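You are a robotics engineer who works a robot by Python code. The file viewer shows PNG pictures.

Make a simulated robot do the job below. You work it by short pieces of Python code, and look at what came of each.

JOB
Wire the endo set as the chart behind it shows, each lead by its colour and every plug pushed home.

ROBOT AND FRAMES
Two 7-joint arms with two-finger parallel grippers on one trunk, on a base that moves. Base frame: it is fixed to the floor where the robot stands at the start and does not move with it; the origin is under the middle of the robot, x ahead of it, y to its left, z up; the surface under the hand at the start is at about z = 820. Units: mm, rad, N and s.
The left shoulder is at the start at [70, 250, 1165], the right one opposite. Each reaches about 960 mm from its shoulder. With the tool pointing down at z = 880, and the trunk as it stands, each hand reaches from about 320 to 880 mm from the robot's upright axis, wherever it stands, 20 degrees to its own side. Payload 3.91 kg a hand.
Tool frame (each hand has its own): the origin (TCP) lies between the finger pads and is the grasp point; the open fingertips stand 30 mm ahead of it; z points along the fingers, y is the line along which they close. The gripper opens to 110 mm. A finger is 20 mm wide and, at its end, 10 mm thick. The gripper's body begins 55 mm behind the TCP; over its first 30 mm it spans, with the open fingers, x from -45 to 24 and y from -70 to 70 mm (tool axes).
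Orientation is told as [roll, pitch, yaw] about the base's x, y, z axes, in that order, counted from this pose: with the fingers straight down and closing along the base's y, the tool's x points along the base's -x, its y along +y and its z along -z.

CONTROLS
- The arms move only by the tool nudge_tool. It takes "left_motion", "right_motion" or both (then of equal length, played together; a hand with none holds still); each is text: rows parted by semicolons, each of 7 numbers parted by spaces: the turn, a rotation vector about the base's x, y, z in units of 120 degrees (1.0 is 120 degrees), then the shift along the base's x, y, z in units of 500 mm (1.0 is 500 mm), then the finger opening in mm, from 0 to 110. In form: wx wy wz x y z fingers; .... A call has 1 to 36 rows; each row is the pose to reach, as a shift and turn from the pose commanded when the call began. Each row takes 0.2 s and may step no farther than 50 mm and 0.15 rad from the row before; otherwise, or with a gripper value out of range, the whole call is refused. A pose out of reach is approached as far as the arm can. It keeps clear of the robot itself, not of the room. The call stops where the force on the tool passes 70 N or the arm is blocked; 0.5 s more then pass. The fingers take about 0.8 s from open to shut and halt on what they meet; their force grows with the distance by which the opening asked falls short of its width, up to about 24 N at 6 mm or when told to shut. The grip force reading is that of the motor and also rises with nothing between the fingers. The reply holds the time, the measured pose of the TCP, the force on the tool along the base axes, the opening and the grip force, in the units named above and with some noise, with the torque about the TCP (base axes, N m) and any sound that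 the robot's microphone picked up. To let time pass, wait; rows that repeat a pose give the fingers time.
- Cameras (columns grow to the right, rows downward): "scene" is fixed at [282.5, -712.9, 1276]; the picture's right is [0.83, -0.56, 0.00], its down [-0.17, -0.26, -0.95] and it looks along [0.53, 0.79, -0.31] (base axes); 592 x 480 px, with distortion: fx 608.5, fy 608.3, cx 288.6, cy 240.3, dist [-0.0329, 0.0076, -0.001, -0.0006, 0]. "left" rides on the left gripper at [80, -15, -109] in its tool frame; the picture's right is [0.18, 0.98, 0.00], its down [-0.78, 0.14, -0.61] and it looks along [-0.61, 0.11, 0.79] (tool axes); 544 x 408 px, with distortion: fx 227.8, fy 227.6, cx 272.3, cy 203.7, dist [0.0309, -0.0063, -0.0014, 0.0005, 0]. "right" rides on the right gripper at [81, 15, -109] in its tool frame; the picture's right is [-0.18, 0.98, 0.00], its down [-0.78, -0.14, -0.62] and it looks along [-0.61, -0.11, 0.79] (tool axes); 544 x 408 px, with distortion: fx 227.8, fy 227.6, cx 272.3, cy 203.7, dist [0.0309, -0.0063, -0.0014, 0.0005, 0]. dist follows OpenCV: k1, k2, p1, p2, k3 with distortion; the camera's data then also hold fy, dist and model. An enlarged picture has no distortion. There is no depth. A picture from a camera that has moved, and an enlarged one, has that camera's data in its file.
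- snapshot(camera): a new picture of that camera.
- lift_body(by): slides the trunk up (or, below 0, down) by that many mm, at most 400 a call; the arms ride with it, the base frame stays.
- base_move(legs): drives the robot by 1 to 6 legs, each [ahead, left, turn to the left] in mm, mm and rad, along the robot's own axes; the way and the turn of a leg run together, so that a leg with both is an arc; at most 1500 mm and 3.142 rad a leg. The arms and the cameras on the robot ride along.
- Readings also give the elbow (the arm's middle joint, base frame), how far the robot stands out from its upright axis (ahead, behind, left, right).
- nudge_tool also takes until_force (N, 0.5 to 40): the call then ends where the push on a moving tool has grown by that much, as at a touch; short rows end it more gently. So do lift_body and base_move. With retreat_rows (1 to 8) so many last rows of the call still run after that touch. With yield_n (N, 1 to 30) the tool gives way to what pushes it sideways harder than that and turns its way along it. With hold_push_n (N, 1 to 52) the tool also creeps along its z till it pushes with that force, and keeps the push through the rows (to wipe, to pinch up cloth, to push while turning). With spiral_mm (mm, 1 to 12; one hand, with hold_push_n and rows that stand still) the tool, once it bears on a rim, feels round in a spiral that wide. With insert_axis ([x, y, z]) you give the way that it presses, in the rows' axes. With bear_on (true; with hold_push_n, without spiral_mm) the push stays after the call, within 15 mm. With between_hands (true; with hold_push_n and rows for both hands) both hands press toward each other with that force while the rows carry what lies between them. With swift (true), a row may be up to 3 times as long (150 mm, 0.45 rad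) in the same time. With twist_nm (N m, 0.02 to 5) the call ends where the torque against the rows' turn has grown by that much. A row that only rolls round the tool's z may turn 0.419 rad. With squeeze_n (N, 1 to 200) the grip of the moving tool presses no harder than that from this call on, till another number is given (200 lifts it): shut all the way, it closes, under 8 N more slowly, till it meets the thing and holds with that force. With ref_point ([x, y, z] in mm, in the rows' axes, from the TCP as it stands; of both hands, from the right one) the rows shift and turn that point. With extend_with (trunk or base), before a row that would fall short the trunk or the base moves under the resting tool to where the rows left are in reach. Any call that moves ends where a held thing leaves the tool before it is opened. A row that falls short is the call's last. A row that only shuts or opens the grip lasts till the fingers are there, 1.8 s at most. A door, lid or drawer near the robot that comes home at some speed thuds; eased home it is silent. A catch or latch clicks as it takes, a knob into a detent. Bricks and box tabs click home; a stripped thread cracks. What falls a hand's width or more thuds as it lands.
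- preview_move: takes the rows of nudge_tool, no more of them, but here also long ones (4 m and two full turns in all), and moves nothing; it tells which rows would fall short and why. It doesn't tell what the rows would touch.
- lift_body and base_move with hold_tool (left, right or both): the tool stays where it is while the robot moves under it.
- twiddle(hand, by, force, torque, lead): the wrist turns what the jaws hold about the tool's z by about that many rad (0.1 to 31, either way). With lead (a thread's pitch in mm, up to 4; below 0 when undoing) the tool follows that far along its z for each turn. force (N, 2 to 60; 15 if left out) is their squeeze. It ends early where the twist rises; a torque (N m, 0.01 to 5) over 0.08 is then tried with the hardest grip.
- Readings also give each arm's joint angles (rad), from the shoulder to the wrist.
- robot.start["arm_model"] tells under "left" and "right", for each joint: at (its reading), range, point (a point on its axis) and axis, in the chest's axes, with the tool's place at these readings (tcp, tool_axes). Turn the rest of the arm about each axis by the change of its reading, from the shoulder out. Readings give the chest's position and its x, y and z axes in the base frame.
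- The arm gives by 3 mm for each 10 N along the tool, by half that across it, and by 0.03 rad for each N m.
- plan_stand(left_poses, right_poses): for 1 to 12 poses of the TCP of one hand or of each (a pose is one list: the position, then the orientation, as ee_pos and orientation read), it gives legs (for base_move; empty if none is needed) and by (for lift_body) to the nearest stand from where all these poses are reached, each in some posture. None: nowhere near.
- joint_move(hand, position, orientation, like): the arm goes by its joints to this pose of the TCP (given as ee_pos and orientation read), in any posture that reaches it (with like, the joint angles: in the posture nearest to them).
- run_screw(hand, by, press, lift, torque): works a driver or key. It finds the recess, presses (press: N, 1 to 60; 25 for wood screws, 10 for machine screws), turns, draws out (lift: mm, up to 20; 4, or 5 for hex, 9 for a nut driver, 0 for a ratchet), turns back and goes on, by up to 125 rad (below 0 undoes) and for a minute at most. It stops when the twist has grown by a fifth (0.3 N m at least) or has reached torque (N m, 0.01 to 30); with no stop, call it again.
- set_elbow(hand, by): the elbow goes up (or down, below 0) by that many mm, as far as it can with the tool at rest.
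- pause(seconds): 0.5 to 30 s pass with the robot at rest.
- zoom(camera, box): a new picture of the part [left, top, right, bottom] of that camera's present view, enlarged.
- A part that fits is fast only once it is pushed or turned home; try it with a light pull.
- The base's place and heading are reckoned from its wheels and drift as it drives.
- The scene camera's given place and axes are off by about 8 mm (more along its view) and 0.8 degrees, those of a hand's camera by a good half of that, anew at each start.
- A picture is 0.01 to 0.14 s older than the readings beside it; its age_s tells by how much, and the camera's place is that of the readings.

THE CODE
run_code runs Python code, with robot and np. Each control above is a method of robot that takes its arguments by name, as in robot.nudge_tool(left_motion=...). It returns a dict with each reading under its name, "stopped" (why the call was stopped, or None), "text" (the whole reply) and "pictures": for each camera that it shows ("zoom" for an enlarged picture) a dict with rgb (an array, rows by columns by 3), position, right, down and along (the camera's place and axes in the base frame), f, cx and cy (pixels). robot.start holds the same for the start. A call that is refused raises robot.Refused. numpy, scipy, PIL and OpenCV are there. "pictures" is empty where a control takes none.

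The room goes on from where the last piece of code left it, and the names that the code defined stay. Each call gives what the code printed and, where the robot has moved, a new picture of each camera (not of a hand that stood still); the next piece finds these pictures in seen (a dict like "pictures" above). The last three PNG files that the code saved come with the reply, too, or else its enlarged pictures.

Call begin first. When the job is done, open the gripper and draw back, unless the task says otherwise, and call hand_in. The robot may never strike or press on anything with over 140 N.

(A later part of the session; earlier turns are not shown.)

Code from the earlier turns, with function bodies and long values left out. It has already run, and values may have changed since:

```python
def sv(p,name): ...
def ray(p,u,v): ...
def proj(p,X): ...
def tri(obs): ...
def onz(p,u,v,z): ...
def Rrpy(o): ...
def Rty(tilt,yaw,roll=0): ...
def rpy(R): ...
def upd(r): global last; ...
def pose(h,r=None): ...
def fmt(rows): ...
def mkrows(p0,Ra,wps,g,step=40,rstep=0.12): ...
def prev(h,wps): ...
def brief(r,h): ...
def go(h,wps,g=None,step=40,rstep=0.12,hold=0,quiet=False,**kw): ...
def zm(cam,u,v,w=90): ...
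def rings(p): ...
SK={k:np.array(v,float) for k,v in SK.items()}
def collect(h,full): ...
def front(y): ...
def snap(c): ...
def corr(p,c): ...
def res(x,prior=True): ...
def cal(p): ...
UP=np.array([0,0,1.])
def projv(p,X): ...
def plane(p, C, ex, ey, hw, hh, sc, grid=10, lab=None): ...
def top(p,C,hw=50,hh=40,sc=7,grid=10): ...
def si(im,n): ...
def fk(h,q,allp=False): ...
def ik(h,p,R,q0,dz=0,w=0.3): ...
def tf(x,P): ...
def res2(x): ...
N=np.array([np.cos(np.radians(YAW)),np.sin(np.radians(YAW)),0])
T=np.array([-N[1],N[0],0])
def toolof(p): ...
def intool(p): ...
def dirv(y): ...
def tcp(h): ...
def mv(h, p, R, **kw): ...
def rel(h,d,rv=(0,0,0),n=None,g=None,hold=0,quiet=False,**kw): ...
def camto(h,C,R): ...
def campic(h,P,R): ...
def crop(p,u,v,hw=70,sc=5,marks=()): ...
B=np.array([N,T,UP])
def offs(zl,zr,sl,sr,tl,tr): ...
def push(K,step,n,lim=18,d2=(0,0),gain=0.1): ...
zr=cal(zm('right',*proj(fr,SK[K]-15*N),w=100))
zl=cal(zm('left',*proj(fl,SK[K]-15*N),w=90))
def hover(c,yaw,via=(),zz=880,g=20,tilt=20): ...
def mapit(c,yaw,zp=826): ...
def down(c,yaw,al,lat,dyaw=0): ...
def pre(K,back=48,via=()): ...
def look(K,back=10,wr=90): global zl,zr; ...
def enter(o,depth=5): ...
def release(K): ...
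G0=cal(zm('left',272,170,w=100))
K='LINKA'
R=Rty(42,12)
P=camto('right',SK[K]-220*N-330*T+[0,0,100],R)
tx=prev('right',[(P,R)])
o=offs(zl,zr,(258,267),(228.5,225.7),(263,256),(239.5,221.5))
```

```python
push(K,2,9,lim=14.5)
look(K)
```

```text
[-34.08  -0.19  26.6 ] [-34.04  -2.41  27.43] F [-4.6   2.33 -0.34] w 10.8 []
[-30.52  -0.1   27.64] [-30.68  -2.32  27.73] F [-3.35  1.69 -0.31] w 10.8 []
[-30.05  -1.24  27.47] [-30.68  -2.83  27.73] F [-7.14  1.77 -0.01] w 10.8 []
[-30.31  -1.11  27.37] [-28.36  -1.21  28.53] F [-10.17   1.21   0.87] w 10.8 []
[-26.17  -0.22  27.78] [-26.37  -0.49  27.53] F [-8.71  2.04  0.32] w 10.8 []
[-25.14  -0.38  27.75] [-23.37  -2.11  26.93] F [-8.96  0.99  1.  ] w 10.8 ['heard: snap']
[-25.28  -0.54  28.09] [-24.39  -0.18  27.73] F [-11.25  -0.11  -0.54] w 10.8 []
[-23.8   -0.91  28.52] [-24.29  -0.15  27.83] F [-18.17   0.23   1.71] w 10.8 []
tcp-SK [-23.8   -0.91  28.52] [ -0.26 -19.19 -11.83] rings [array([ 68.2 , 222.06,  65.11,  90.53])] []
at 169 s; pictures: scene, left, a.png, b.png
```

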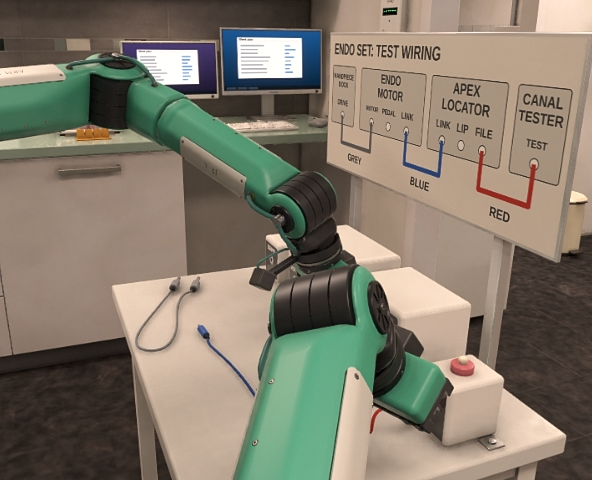

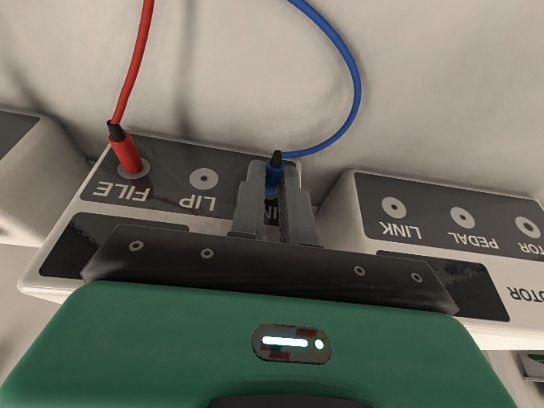

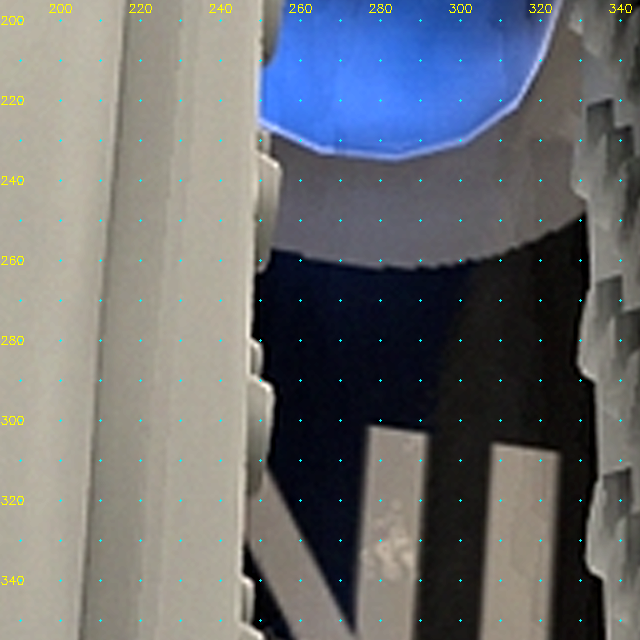

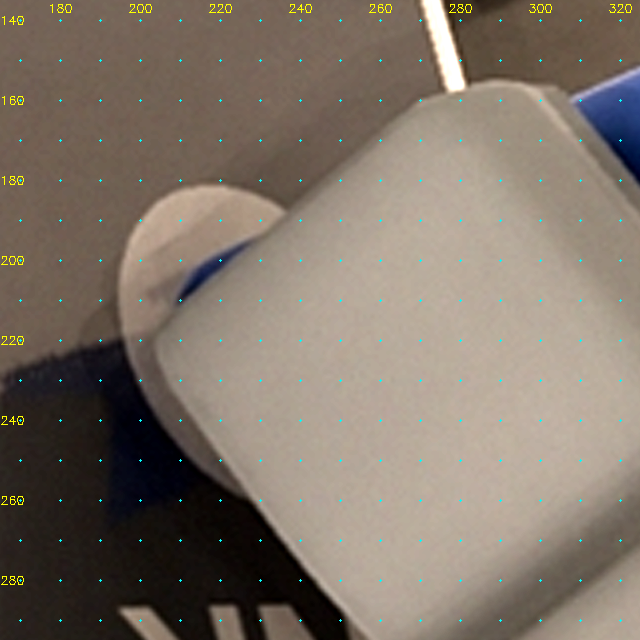

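```python
release(K)
c=np.array([653.,89,826]);yaw=80
hover(c,yaw,via=[([730,-40,965],Rty(20,10))])
```

```text
[-9.53  0.65  0.54]
left pos [769.9 -92.3 920.2] rpy [ -0.29 -19.77 -11.75] F [-1.2, 0.6, 0.5] w 25.7 gf 0.1 stop None
  > left joints allow a turn about the tool's z of: [1.047, -5.061]
left pos [651.1  83.  882.3] rpy [  0.11 -20.17  79.76] F [0.1, 0.9, -0.2] w 19.7 gf 0.1 stop None
  > left joints allow a turn about the tool's z of: [2.618, -3.316]
tcp [650.71  83.09 882.48] [  0.17 -20.3   79.8 ] along -6.2 right -1.2
at 177 s; pictures: scene, left, a.png, b.png
```

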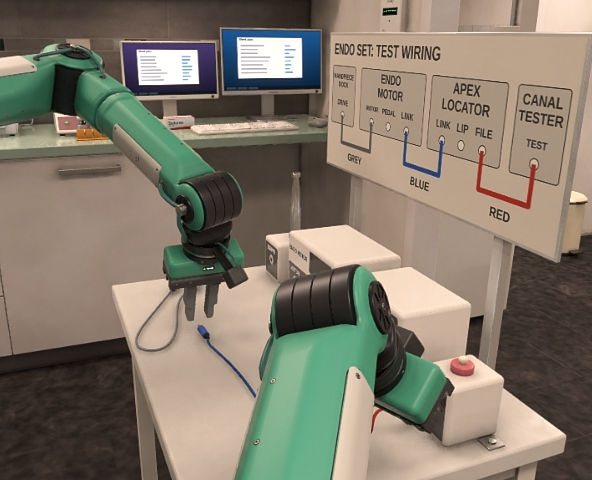

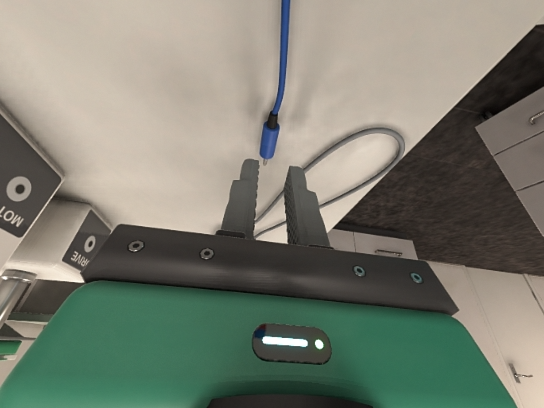

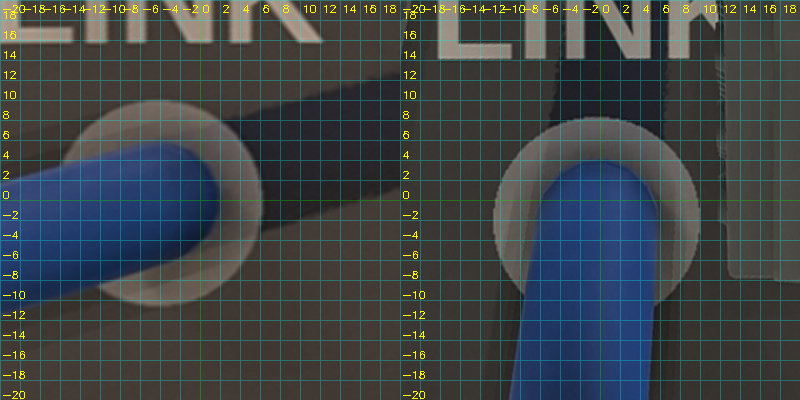

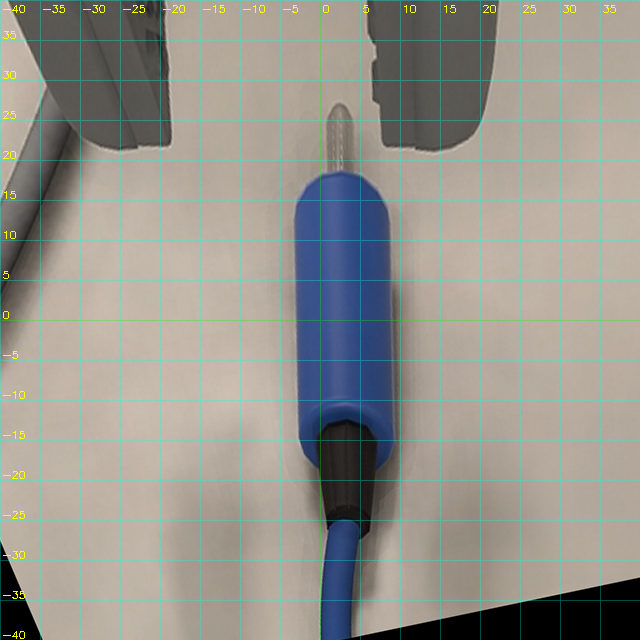

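```python
down(c,yaw,-10.3,3.0,dyaw=1)
```

```text
left pos [655.9  77.9 852. ] rpy [  0.29 -20.23  80.56] F [0.2, -1.3, -0.4] w 19.7 gf 0.0 stop stopped in row 7 (left hand): the force on the tool changed by as much as was asked; the commanded pose now lies on the row's line, as far along as the tool got
  > left joints allow a turn about the tool's z of: [2.618, -3.316]
  > stopped in row 7 (left hand): the force on the tool changed by as much as was asked; the commanded pose now lies on the row's line, as far along as the tool got
tcp [655.52  77.68 852.46] [  0.25 -20.38  80.63] along -10.7 right 4.4
at 182 s; pictures: scene, left, b.png
```

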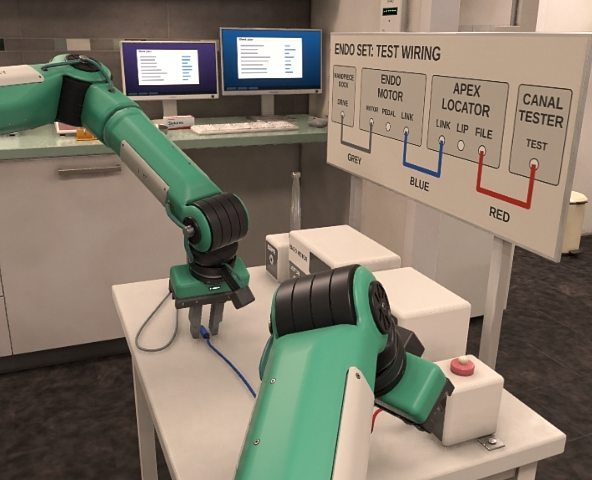

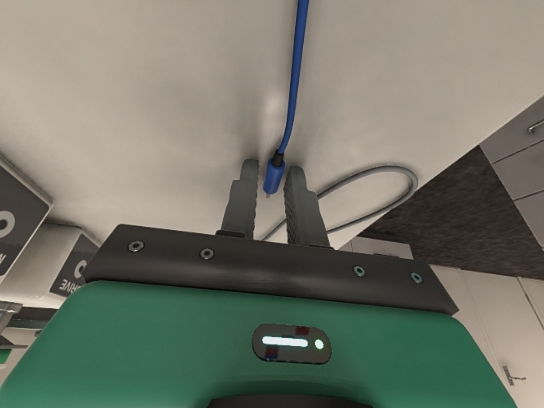

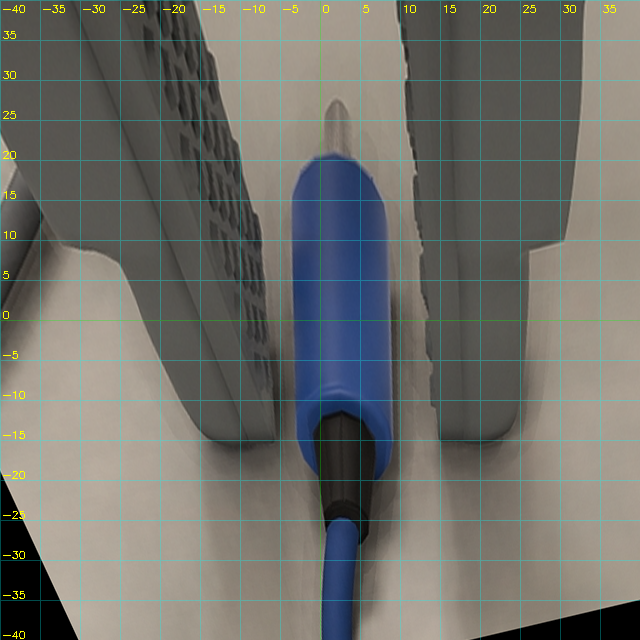

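```python
r=rel('left',-1.3*dirv(yaw-90),n=1,hold=1,quiet=True)
r=rel('left',[0,0,0],n=1,g=0,hold=4)
r=rel('left',[0,0,45],n=4,hold=1)
K='LINKM'
R=Rty(42,12);P=camto('right',SK[K]-220*N-330*T+[0,0,118],R)
wp=[(pose('right')[0]+[0,0,22],R),(P,R)]
tx=prev('right',wp);print(P,tx)
if 'every row' in tx: r=go('right',wp,hold=1)
sv(snap('right'),'c.png')
pre(K,via=[([700,60,905],Rty(20,45)),([740,30,903],Rty(20,10))]); look(K)
```

```text
left pos [655.7  77.8 852.3] rpy [  0.29 -20.23  81.02] F [0.9, -0.6, -0.1] w 10.7 gf 24.5 stop None
  > left joints allow a turn about the tool's z of: [2.618, -3.316]
left pos [654.6  77.  898.2] rpy [  0.34 -20.17  81.02] F [-0.1, 0.7, 0.3] w 10.7 gf 23.7 stop None
  > left joints allow a turn about the tool's z of: [2.618, -3.316]
[ 685.42 -258.41  950.92] every row is in reach
right pos [ 685.1 -258.2  950.7] rpy [  0.23 -41.88  11.69] F [-0.6, 1.0, -1.2] w 4.8 gf 0.0 stop None
  > right joints allow a turn about the tool's z of: [5.934, -1.745]
left pos [783.   10.5 883.7] rpy [ -0.4  -19.82 -11.8 ] F [-0.8, -0.5, 0.0] w 10.7 gf 23.9 stop None
  > left joints allow a turn about the tool's z of: [0.873, -5.236]
tcp-SK [-49.65   1.81  25.93] [ -0.42 -19.96 -11.79] rings [array([229.73, 229.75,  57.91,  85.5 ])] []
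at 192 s; pictures: scene, right, left, c.png, a.png, b.png
```

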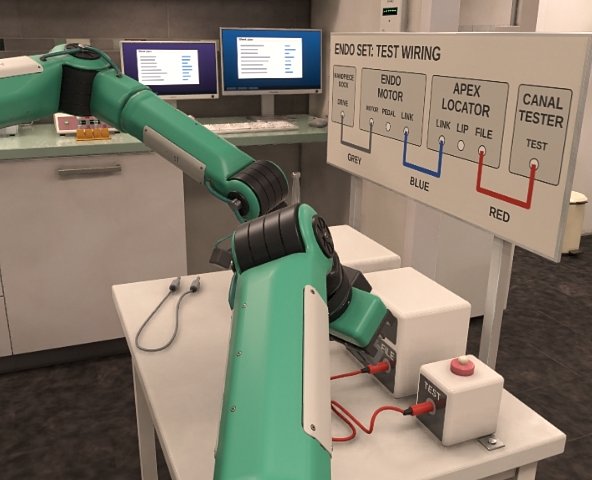

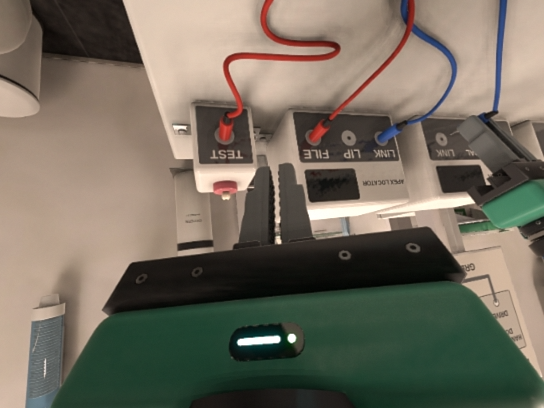

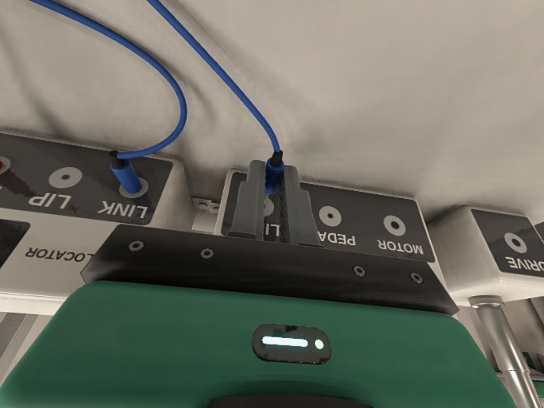

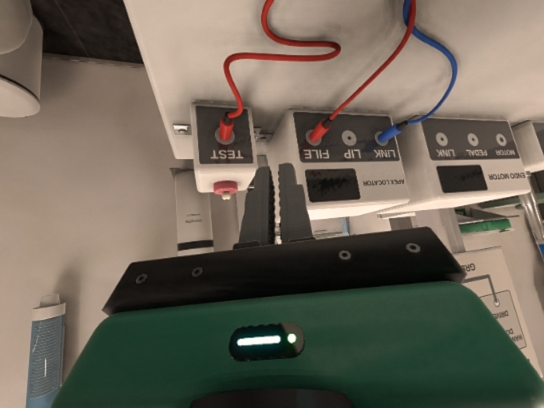

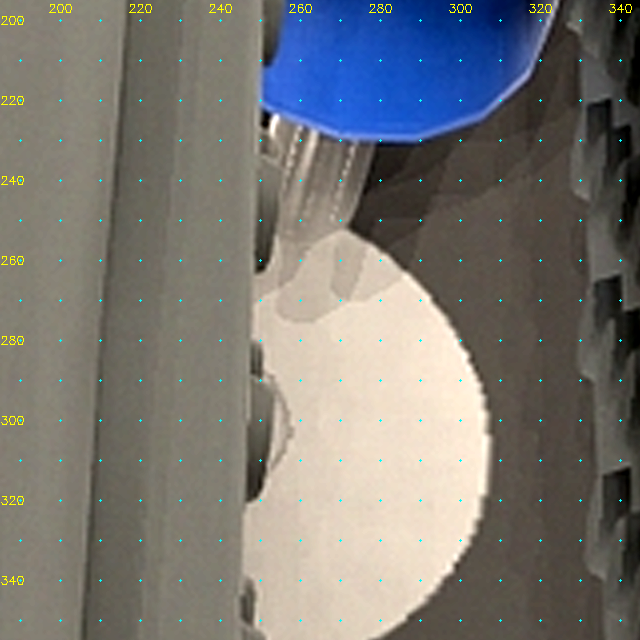

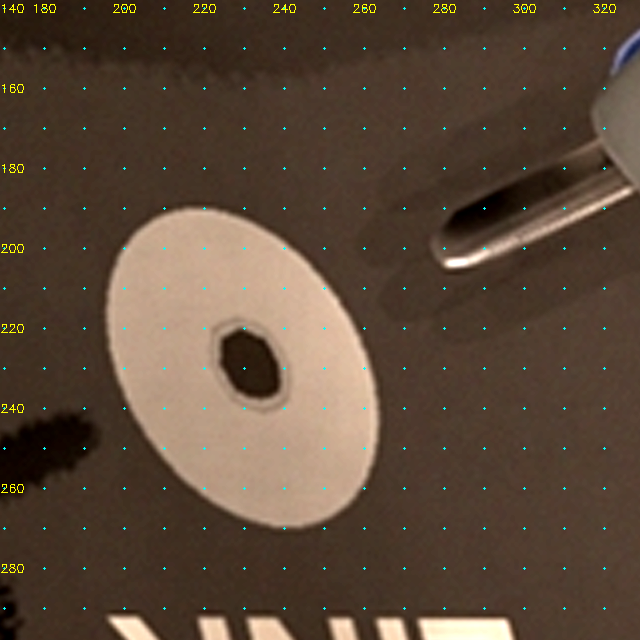

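```python
o=offs(zl,zr,(239.5,302),(231.5,229),(263,252),(278.5,200.5))
r=rel('left',(-o[0]-2.2)*N-o[1]*T-o[2]*UP,n=4,hold=3)
look(K)
```

```text
sock-SK [ 1.15  1.31 -0.34] [0.36 0.36] tip-sock (N,T,up) [-10.56   1.61  -1.86] [0.42 0.42] tip-TCP [ 40.23   1.11 -28.13]
left pos [792.3   9.1 886.6] rpy [ -0.4  -19.82 -11.8 ] F [-0.3, 0.3, 0.1] w 10.7 gf 24.5 stop None
  > left joints allow a turn about the tool's z of: [0.873, -5.236]
tcp-SK [-39.09  -0.44  29.37] [ -0.31 -19.92 -11.84] rings [] []
at 193 s; pictures: scene, left, a.png, b.png
```

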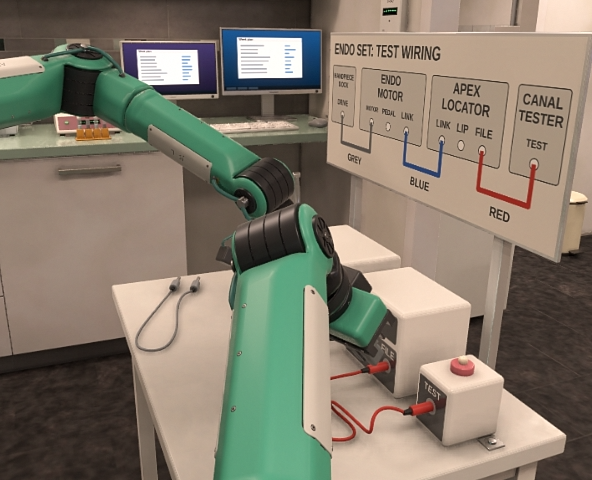

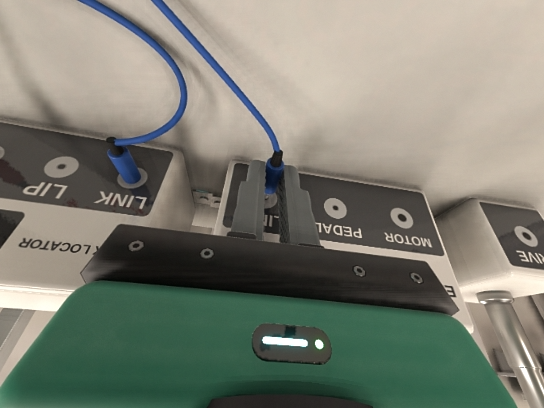

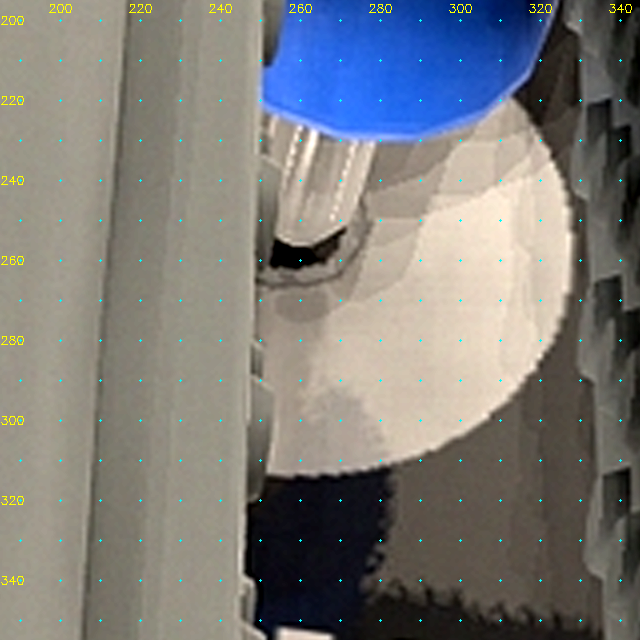

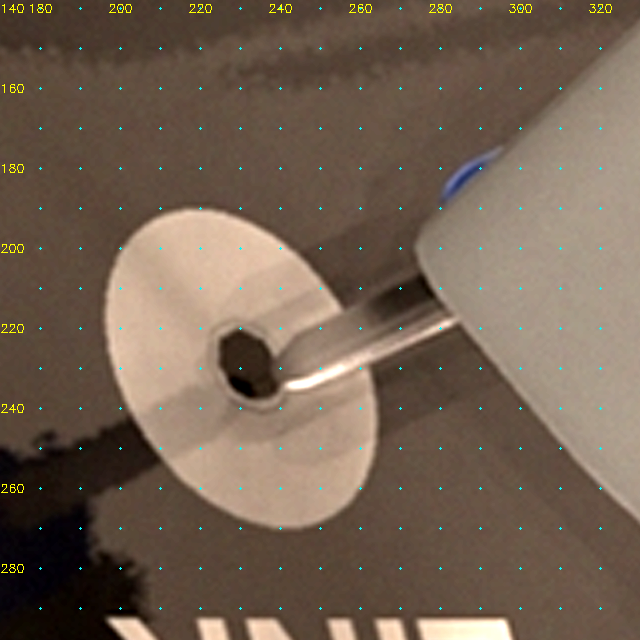

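```python
o=offs(zl,zr,(258,249.5),(231.7,229.3),(263,252),(239.5,232))
enter(o); look(K)
```

```text
sock-SK [0.79 0.04 0.46] [0.15 0.15] tip-sock (N,T,up) [-1.18  0.59  1.19] [0.07 0.07] tip-TCP [ 38.7    1.06 -27.72]
left pos [797.2   6.2 885.3] rpy [ -0.34 -19.77 -11.86] F [-4.5, -0.1, 1.1] w 10.7 gf 24.3 stop None
  > left joints allow a turn about the tool's z of: [0.873, -5.236]
[-2.8  -0.36  0.38]
tcp-SK [-34.88  -0.8   27.75] [ -0.3  -19.8  -11.87] rings [] []
at 197 s; pictures: scene, left, a.png, b.png
```

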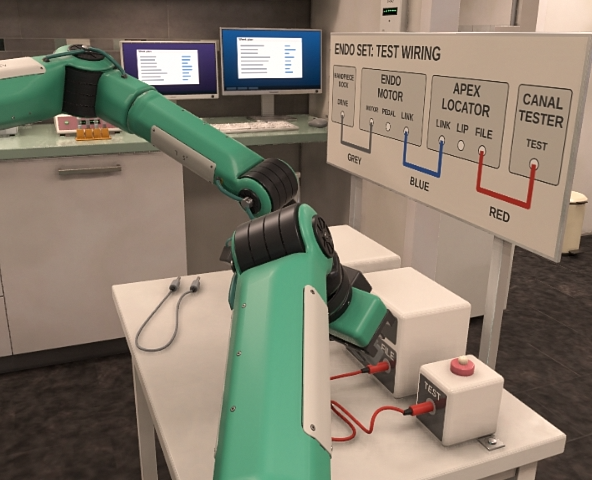

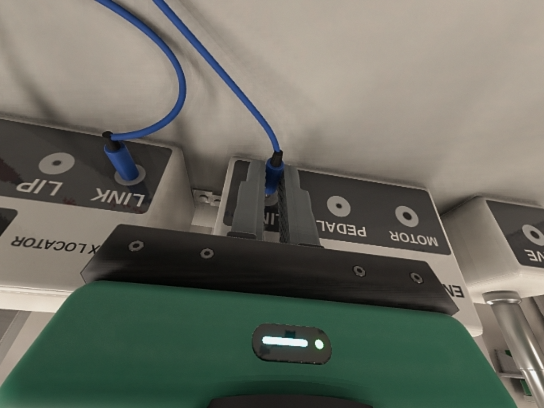

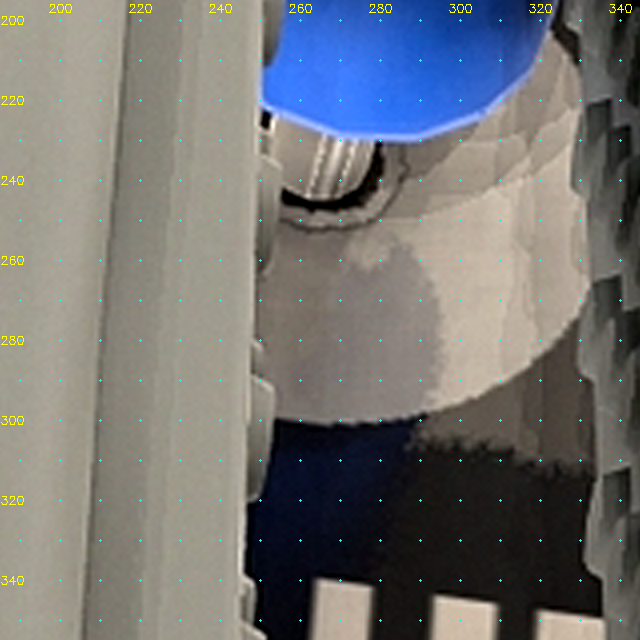

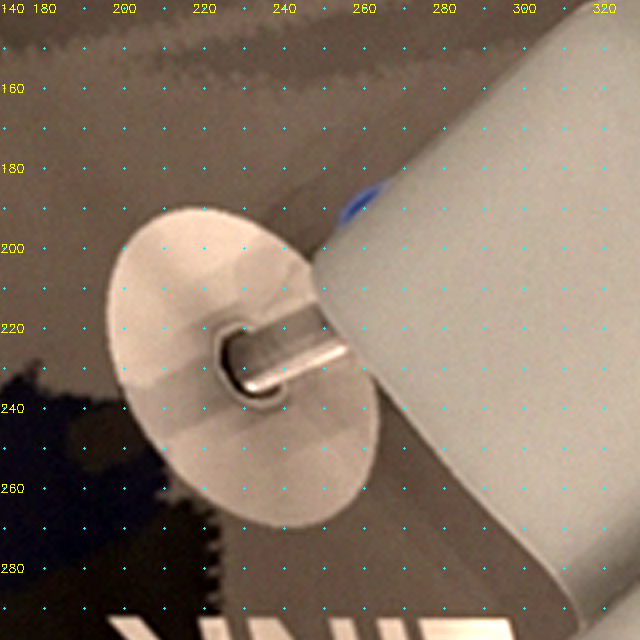

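```python
push(K,2,9,lim=14.5)
look(K)
```

```text
[-34.73   0.05  27.54] [-32.71  -0.98  26.96] F [-4.63 -1.4  -0.04] w 10.7 []
[-30.78  -0.6   29.32] [-31.02  -1.75  27.26] F [-4.38 -0.76  0.22] w 10.7 []
[-30.5    0.02  27.88] [-30.58  -1.86  27.36] F [-5.96 -0.27  0.47] w 10.7 []
[-29.84   0.19  27.81] [-28.67  -1.25  28.46] F [-8.15 -0.65  0.37] w 10.7 []
[-29.05  -0.26  27.96] [-28.18  -0.64  27.26] F [-10.72   0.49   0.97] w 10.7 []
[-24.71  -0.42  27.14] [-24.02  -2.93  27.26] F [-8.92  0.18  0.79] w 10.7 ['heard: snap']
[-24.5   -0.39  27.2 ] [-23.73  -2.87  27.36] F [-11.22   0.11   1.03] w 10.7 []
[-24.71  -0.03  27.23] [-23.59  -3.05  27.46] F [-16.76   1.63   1.89] w 10.7 []
tcp-SK [-24.71  -0.03  27.23] [ -0.25 -19.17 -11.77] rings [] []
at 206 s; pictures: scene, left, a.png, b.png
```

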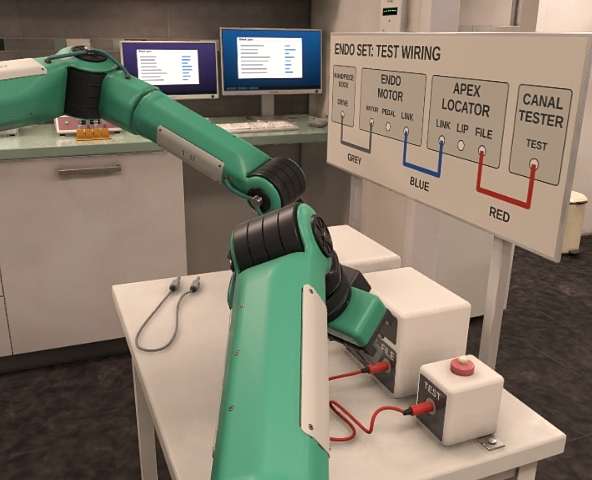

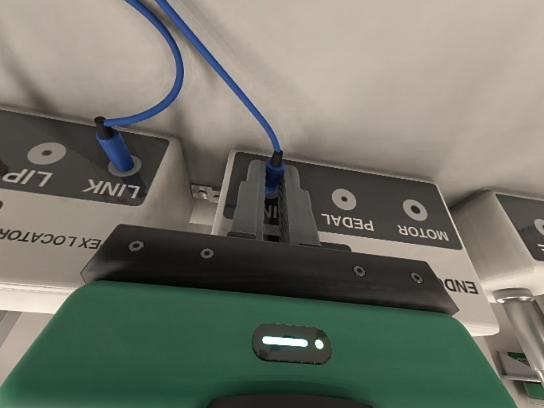

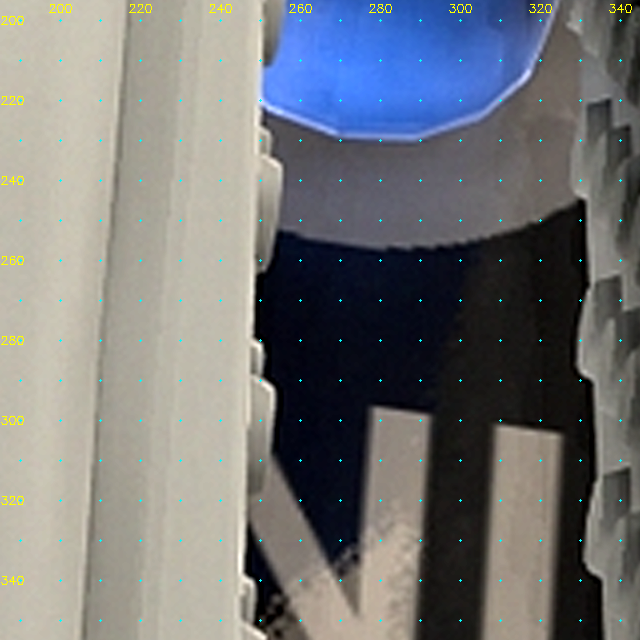

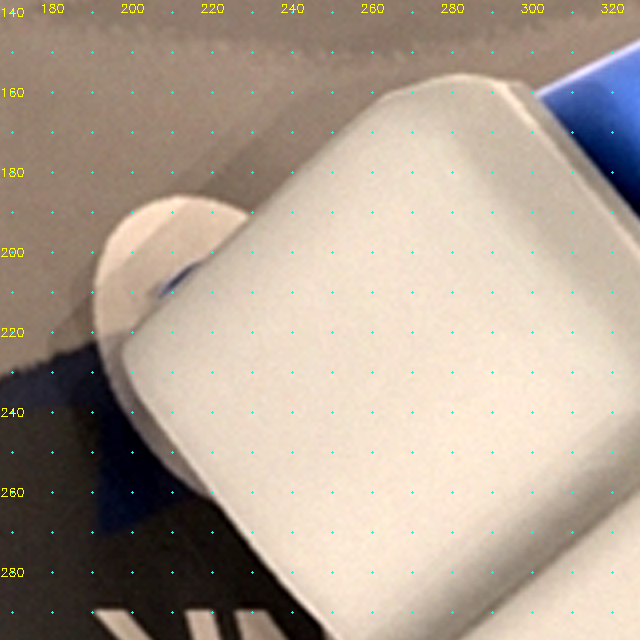

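```python
release(K)
wp=[([740,60,960],Rty(20,0)),([680,250,930],Rty(20,50))]
print(prev('left',wp))
r=go('left',wp,g=30,hold=2)
f=cal(snap('left'));zg=cal(zm('left',*proj(f,[705,275,828]),w=130));si(top(zg,[705,275,828],60,50,6,10),'b.png');sv(zg,'c.png')
```

```text
[-9.27  1.14  1.12]
left pos [792.6   7.2 921.7] rpy [ -0.4  -19.82 -12.15] F [-0.4, -0.1, 0.9] w 25.6 gf 0.1 stop None
  > left joints allow a turn about the tool's z of: [0.873, -5.236]
every row is in reach
left pos [679.3 249.2 930.6] rpy [  0.06 -19.82  50.08] F [-1.2, -0.7, 0.2] w 29.9 gf 0.2 stop None
  > left joints allow a turn about the tool's z of: [1.745, -4.189]
at 214 s; pictures: scene, left, a.png, b.png, c.png
```

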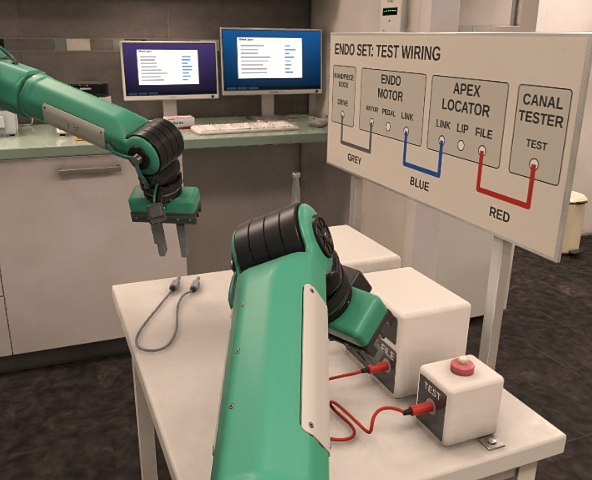

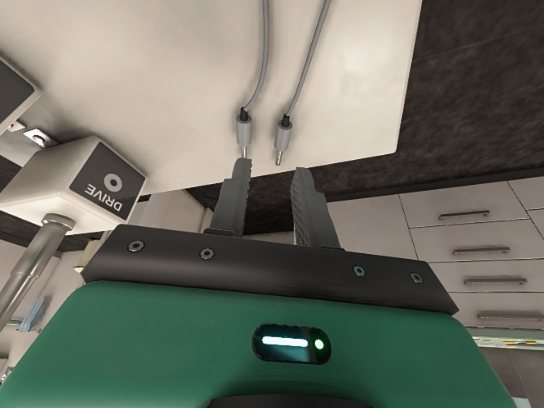

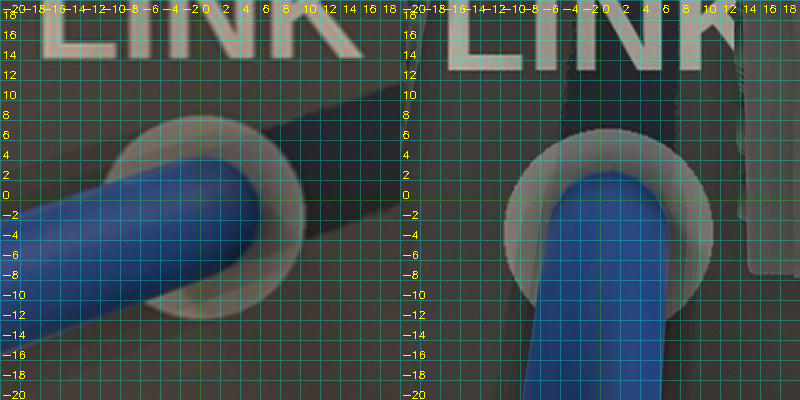

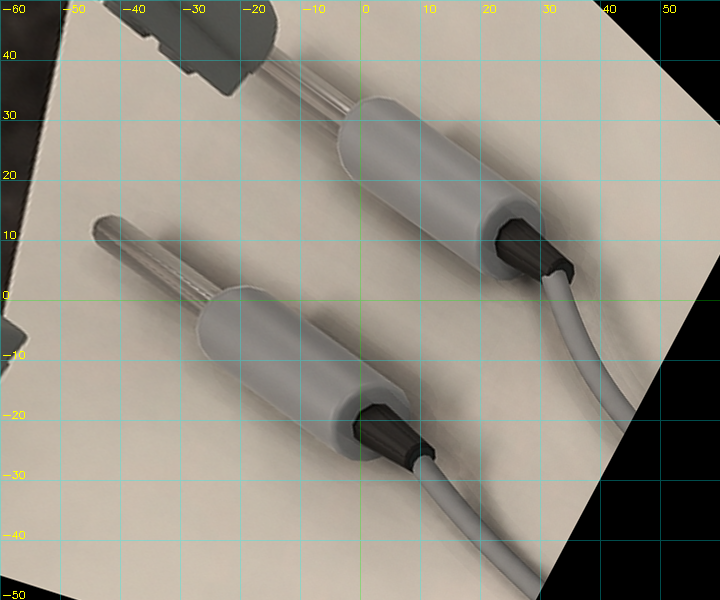

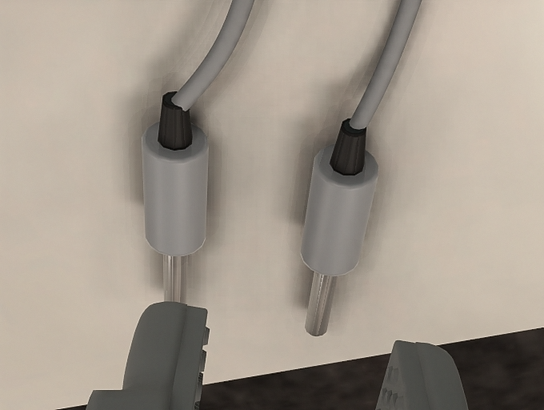

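```python
def mapit(c,yaw,zp=827.5):
    f=cal(snap('left'));P,R=toolof(f);d=dirv(yaw);l=dirv(yaw-90);c=np.array([c[0],c[1],zp])
    print('tcp',P,np.degrees(rpy(R)),'along',round((P-c)@d,1),'right',round((P-c)@l,1))
    z=cal(zm('left',*proj(f,c),w=130))
    si(plane(z,c,l,d,40,50,7,5),'b.png')
c=np.array([724.5,261.5,827.5]);yaw=54
hover(c,yaw,g=25,zz=888)
```

```text
left pos [718.3 256.6 886.3] rpy [  0.   -20.17  53.8 ] F [0.6, -0.4, 0.8] w 24.6 gf 0.1 stop None
  > left joints allow a turn about the tool's z of: [1.92, -4.189]
tcp [717.4  255.72 887.04] [  0.1  -20.34  53.81] along -8.9 right -2.3
at 215 s; pictures: scene, left, b.png
```

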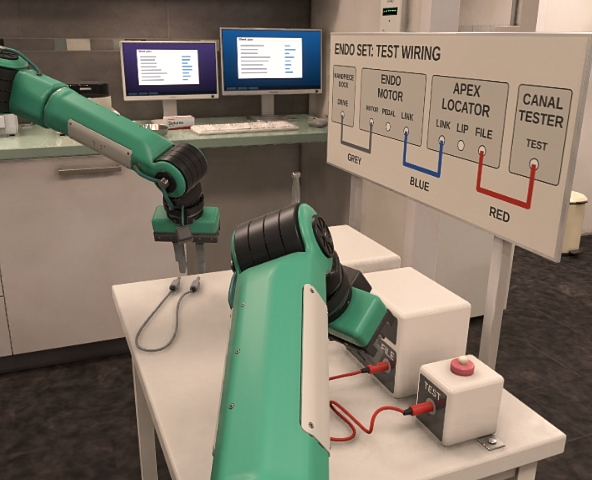

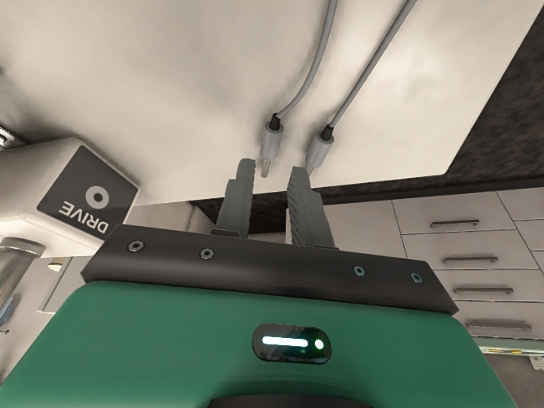

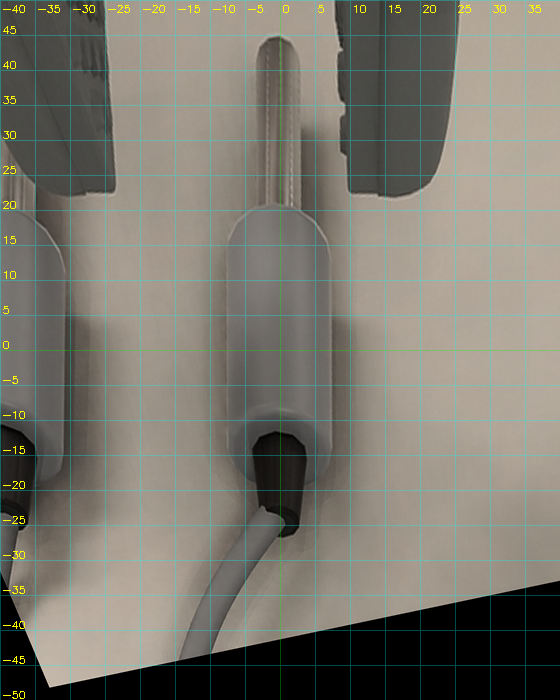

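```python
down(c,yaw,-10.3,-0.2)
```

```text
left pos [719.8 253.6 850.8] rpy [  0.   -20.17  53.8 ] F [-0.4, 0.1, 1.6] w 24.7 gf 0.1 stop stopped in row 10 (left hand): the force on the tool changed by as much as was asked; the commanded pose now lies on the row's line, as far along as the tool got
  > left joints allow a turn about the tool's z of: [1.92, -4.189]
  > stopped in row 10 (left hand): the force on the tool changed by as much as was asked; the commanded pose now lies on the row's line, as far along as the tool got
tcp [720.31 253.32 852.96] [  0.06 -20.35  53.74] along -9.1 right 1.4
at 220 s; pictures: scene, left, b.png
```

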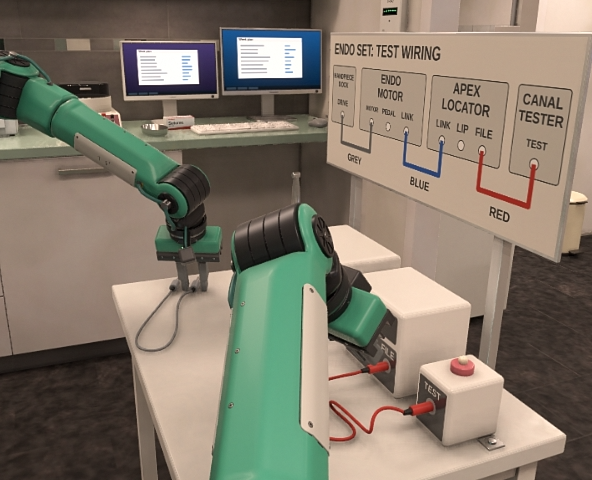

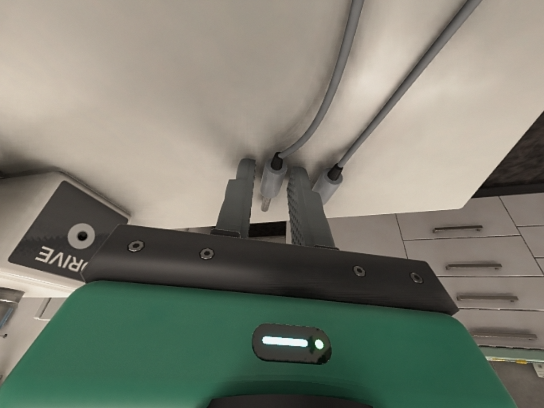

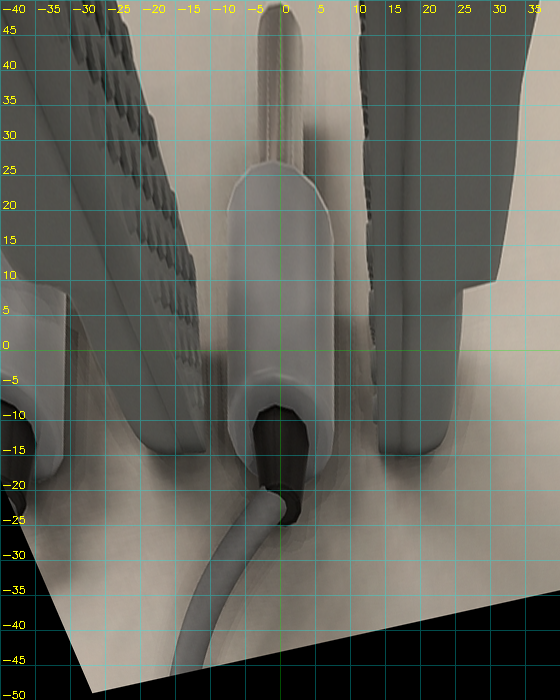

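```python
r=rel('left',-1.2*dirv(yaw-90),n=1,hold=1,quiet=True)
r=rel('left',[0,0,0],n=1,g=0,hold=4)
r=rel('left',[0,0,45],n=4,hold=1)
K='MOTOR'
R=Rty(42,12);P=camto('right',SK[K]-220*N-330*T+[0,0,118],R)
wp=[(P,R)]
tx=prev('right',wp);print(P,tx)
if 'every row' in tx: r=go('right',wp,hold=1)
def look(K,back=10,wr=90,vc=205):
    global zl,zr
    zl=cal(zm('left',266,vc,w=90))
    fr=cal(snap('right'));uv=proj(fr,SK[K]-back*N)
    zr=cal(zm('right',*uv,w=wr))
    print('tcp-SK',B@(toolof(zl)[0]-SK[K]),np.degrees(rpy(toolof(zl)[1])),'rings',rings(zr),rings(zl))
    si(crop(zl,265,255,80,4),'a.png'); si(crop(zr,*proj(zr,SK[K]-4*N),80,4),'b.png')
pre(K,back=68,via=[([735,200,900],Rty(20,20))]); look(K)
si(plane(zr,SK[K],N,UP,60,30,6,5),'c.png')
```

```text
left pos [719.4 253.9 850.8] rpy [ -0.06 -20.17  53.86] F [0.5, -0.5, 1.1] w 13.5 gf 23.6 stop None
  > left joints allow a turn about the tool's z of: [1.92, -4.189]
left pos [719.6 253.9 896.7] rpy [  0.06 -20.17  53.86] F [-0.2, 0.0, -0.4] w 13.5 gf 23.9 stop None
  > left joints allow a turn about the tool's z of: [1.92, -4.189]
[ 710.02 -140.22  950.97] every row is in reach
right pos [ 708.9 -140.3  949.7] rpy [  0.17 -41.77  11.69] F [0.5, 0.9, 0.0] w 4.8 gf 0.0 stop None
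  > right joints allow a turn about the tool's z of: [5.585, -1.92]
left pos [789.4 132.5 884.6] rpy [ -0.29 -20.11 -11.75] F [0.3, -0.8, -0.3] w 13.5 gf 23.8 stop None
  > left joints allow a turn about the tool's z of: [0.698, -5.236]
tcp-SK [-66.67   0.06  26.39] [ -0.09 -20.19 -11.83] rings [array([220.22, 228.95,  57.96,  85.83])] []
at 230 s; pictures: scene, right, left, a.png, b.png, c.png
```

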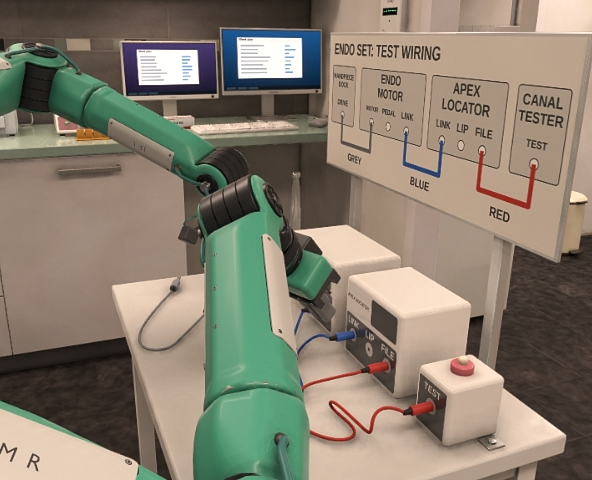

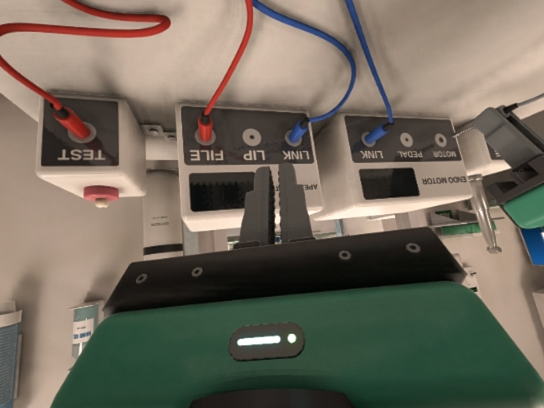

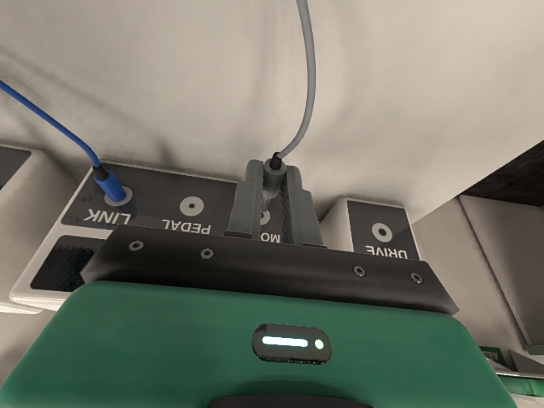

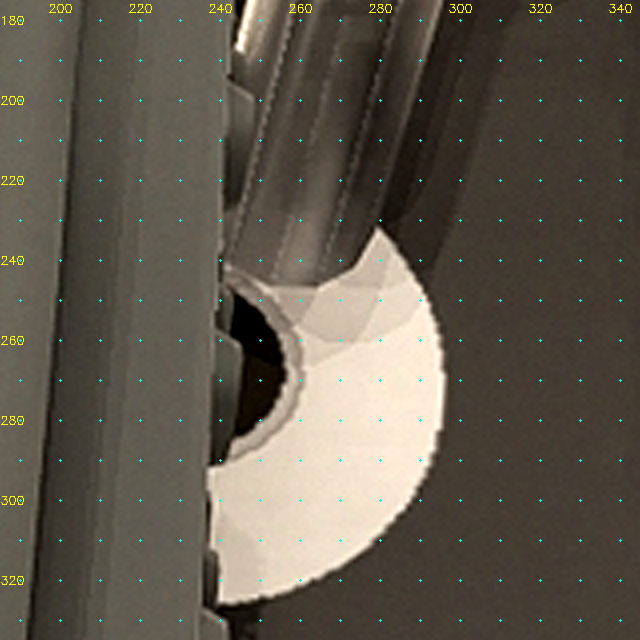

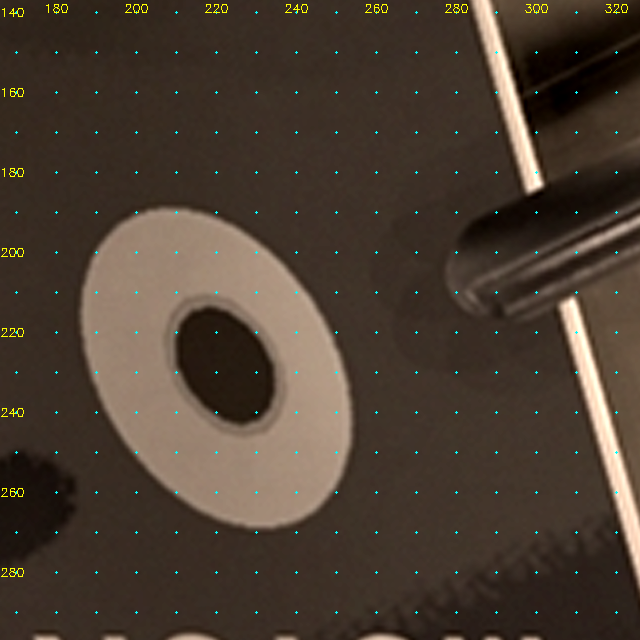

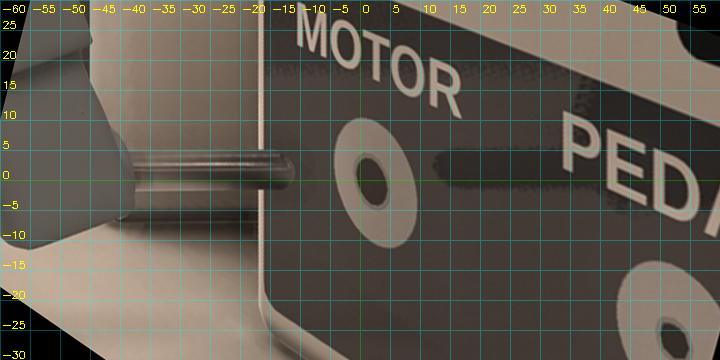

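```python
o=offs(zl,zr,(234,266),(222,228),(261,235),(283,207))
r=rel('left',(-o[0]-2.5)*N-o[1]*T-o[2]*UP,n=4,hold=3)
look(K)
```

```text
sock-SK [ 1.38 -0.57 -0.3 ] [0.26 0.26] tip-sock (N,T,up) [-12.27   2.51   1.06] [0.15 0.15] tip-TCP [ 55.78   1.88 -25.63]
left pos [799.5 128.3 884.9] rpy [ -0.29 -20.05 -11.8 ] F [0.0, -0.1, -0.1] w 13.5 gf 24.2 stop None
  > left joints allow a turn about the tool's z of: [0.698, -5.411]
tcp-SK [-56.85  -0.28  25.79] [ -0.26 -20.15 -11.65] rings [] []
at 231 s; pictures: scene, left, a.png, b.png
```

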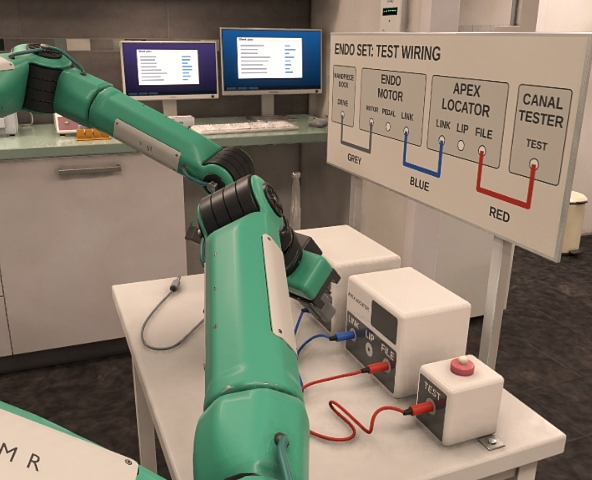

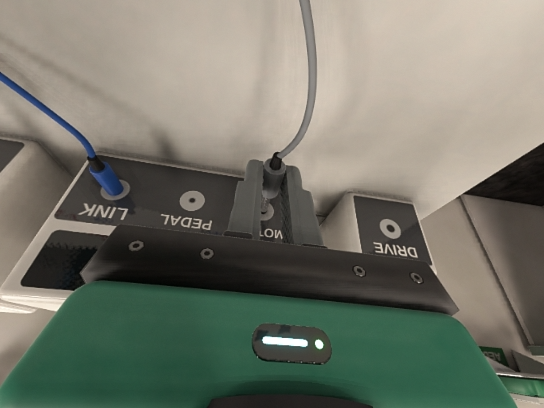

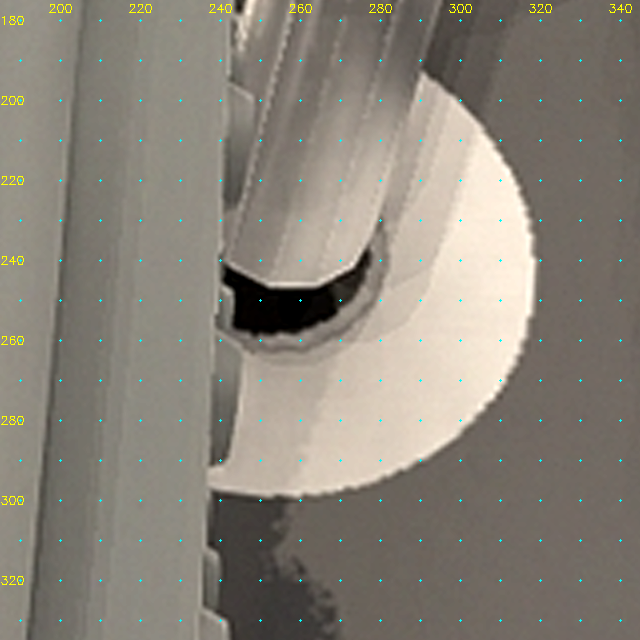

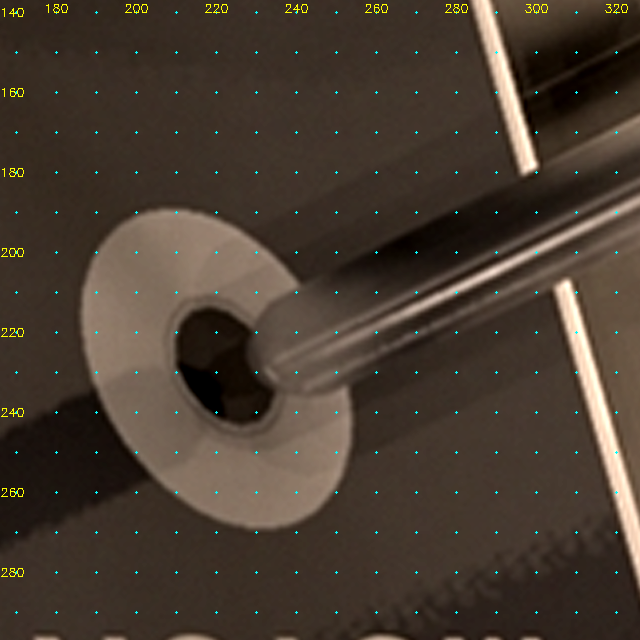

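```python
o=offs(zl,zr,(254.5,238),(222,228.5),(261,235),(233,226.5))
enter(o,depth=6); look(K)
```

```text
sock-SK [ 2.43  1.04 -0.96] [0.46 0.46] tip-sock (N,T,up) [-2.01  0.72  0.51] [0.44 0.44] tip-TCP [ 57.27   2.04 -26.24]
left pos [806.3 127.  884.4] rpy [ -0.29 -20.   -11.75] F [-0.6, -1.0, -1.2] w 13.5 gf 24.1 stop None
  > left joints allow a turn about the tool's z of: [0.698, -5.411]
[-0.57 -0.18 -0.76]
tcp-SK [-50.69  -1.19  26.55] [ -0.14 -20.01 -11.76] rings [] []
at 235 s; pictures: scene, left, a.png, b.png
```

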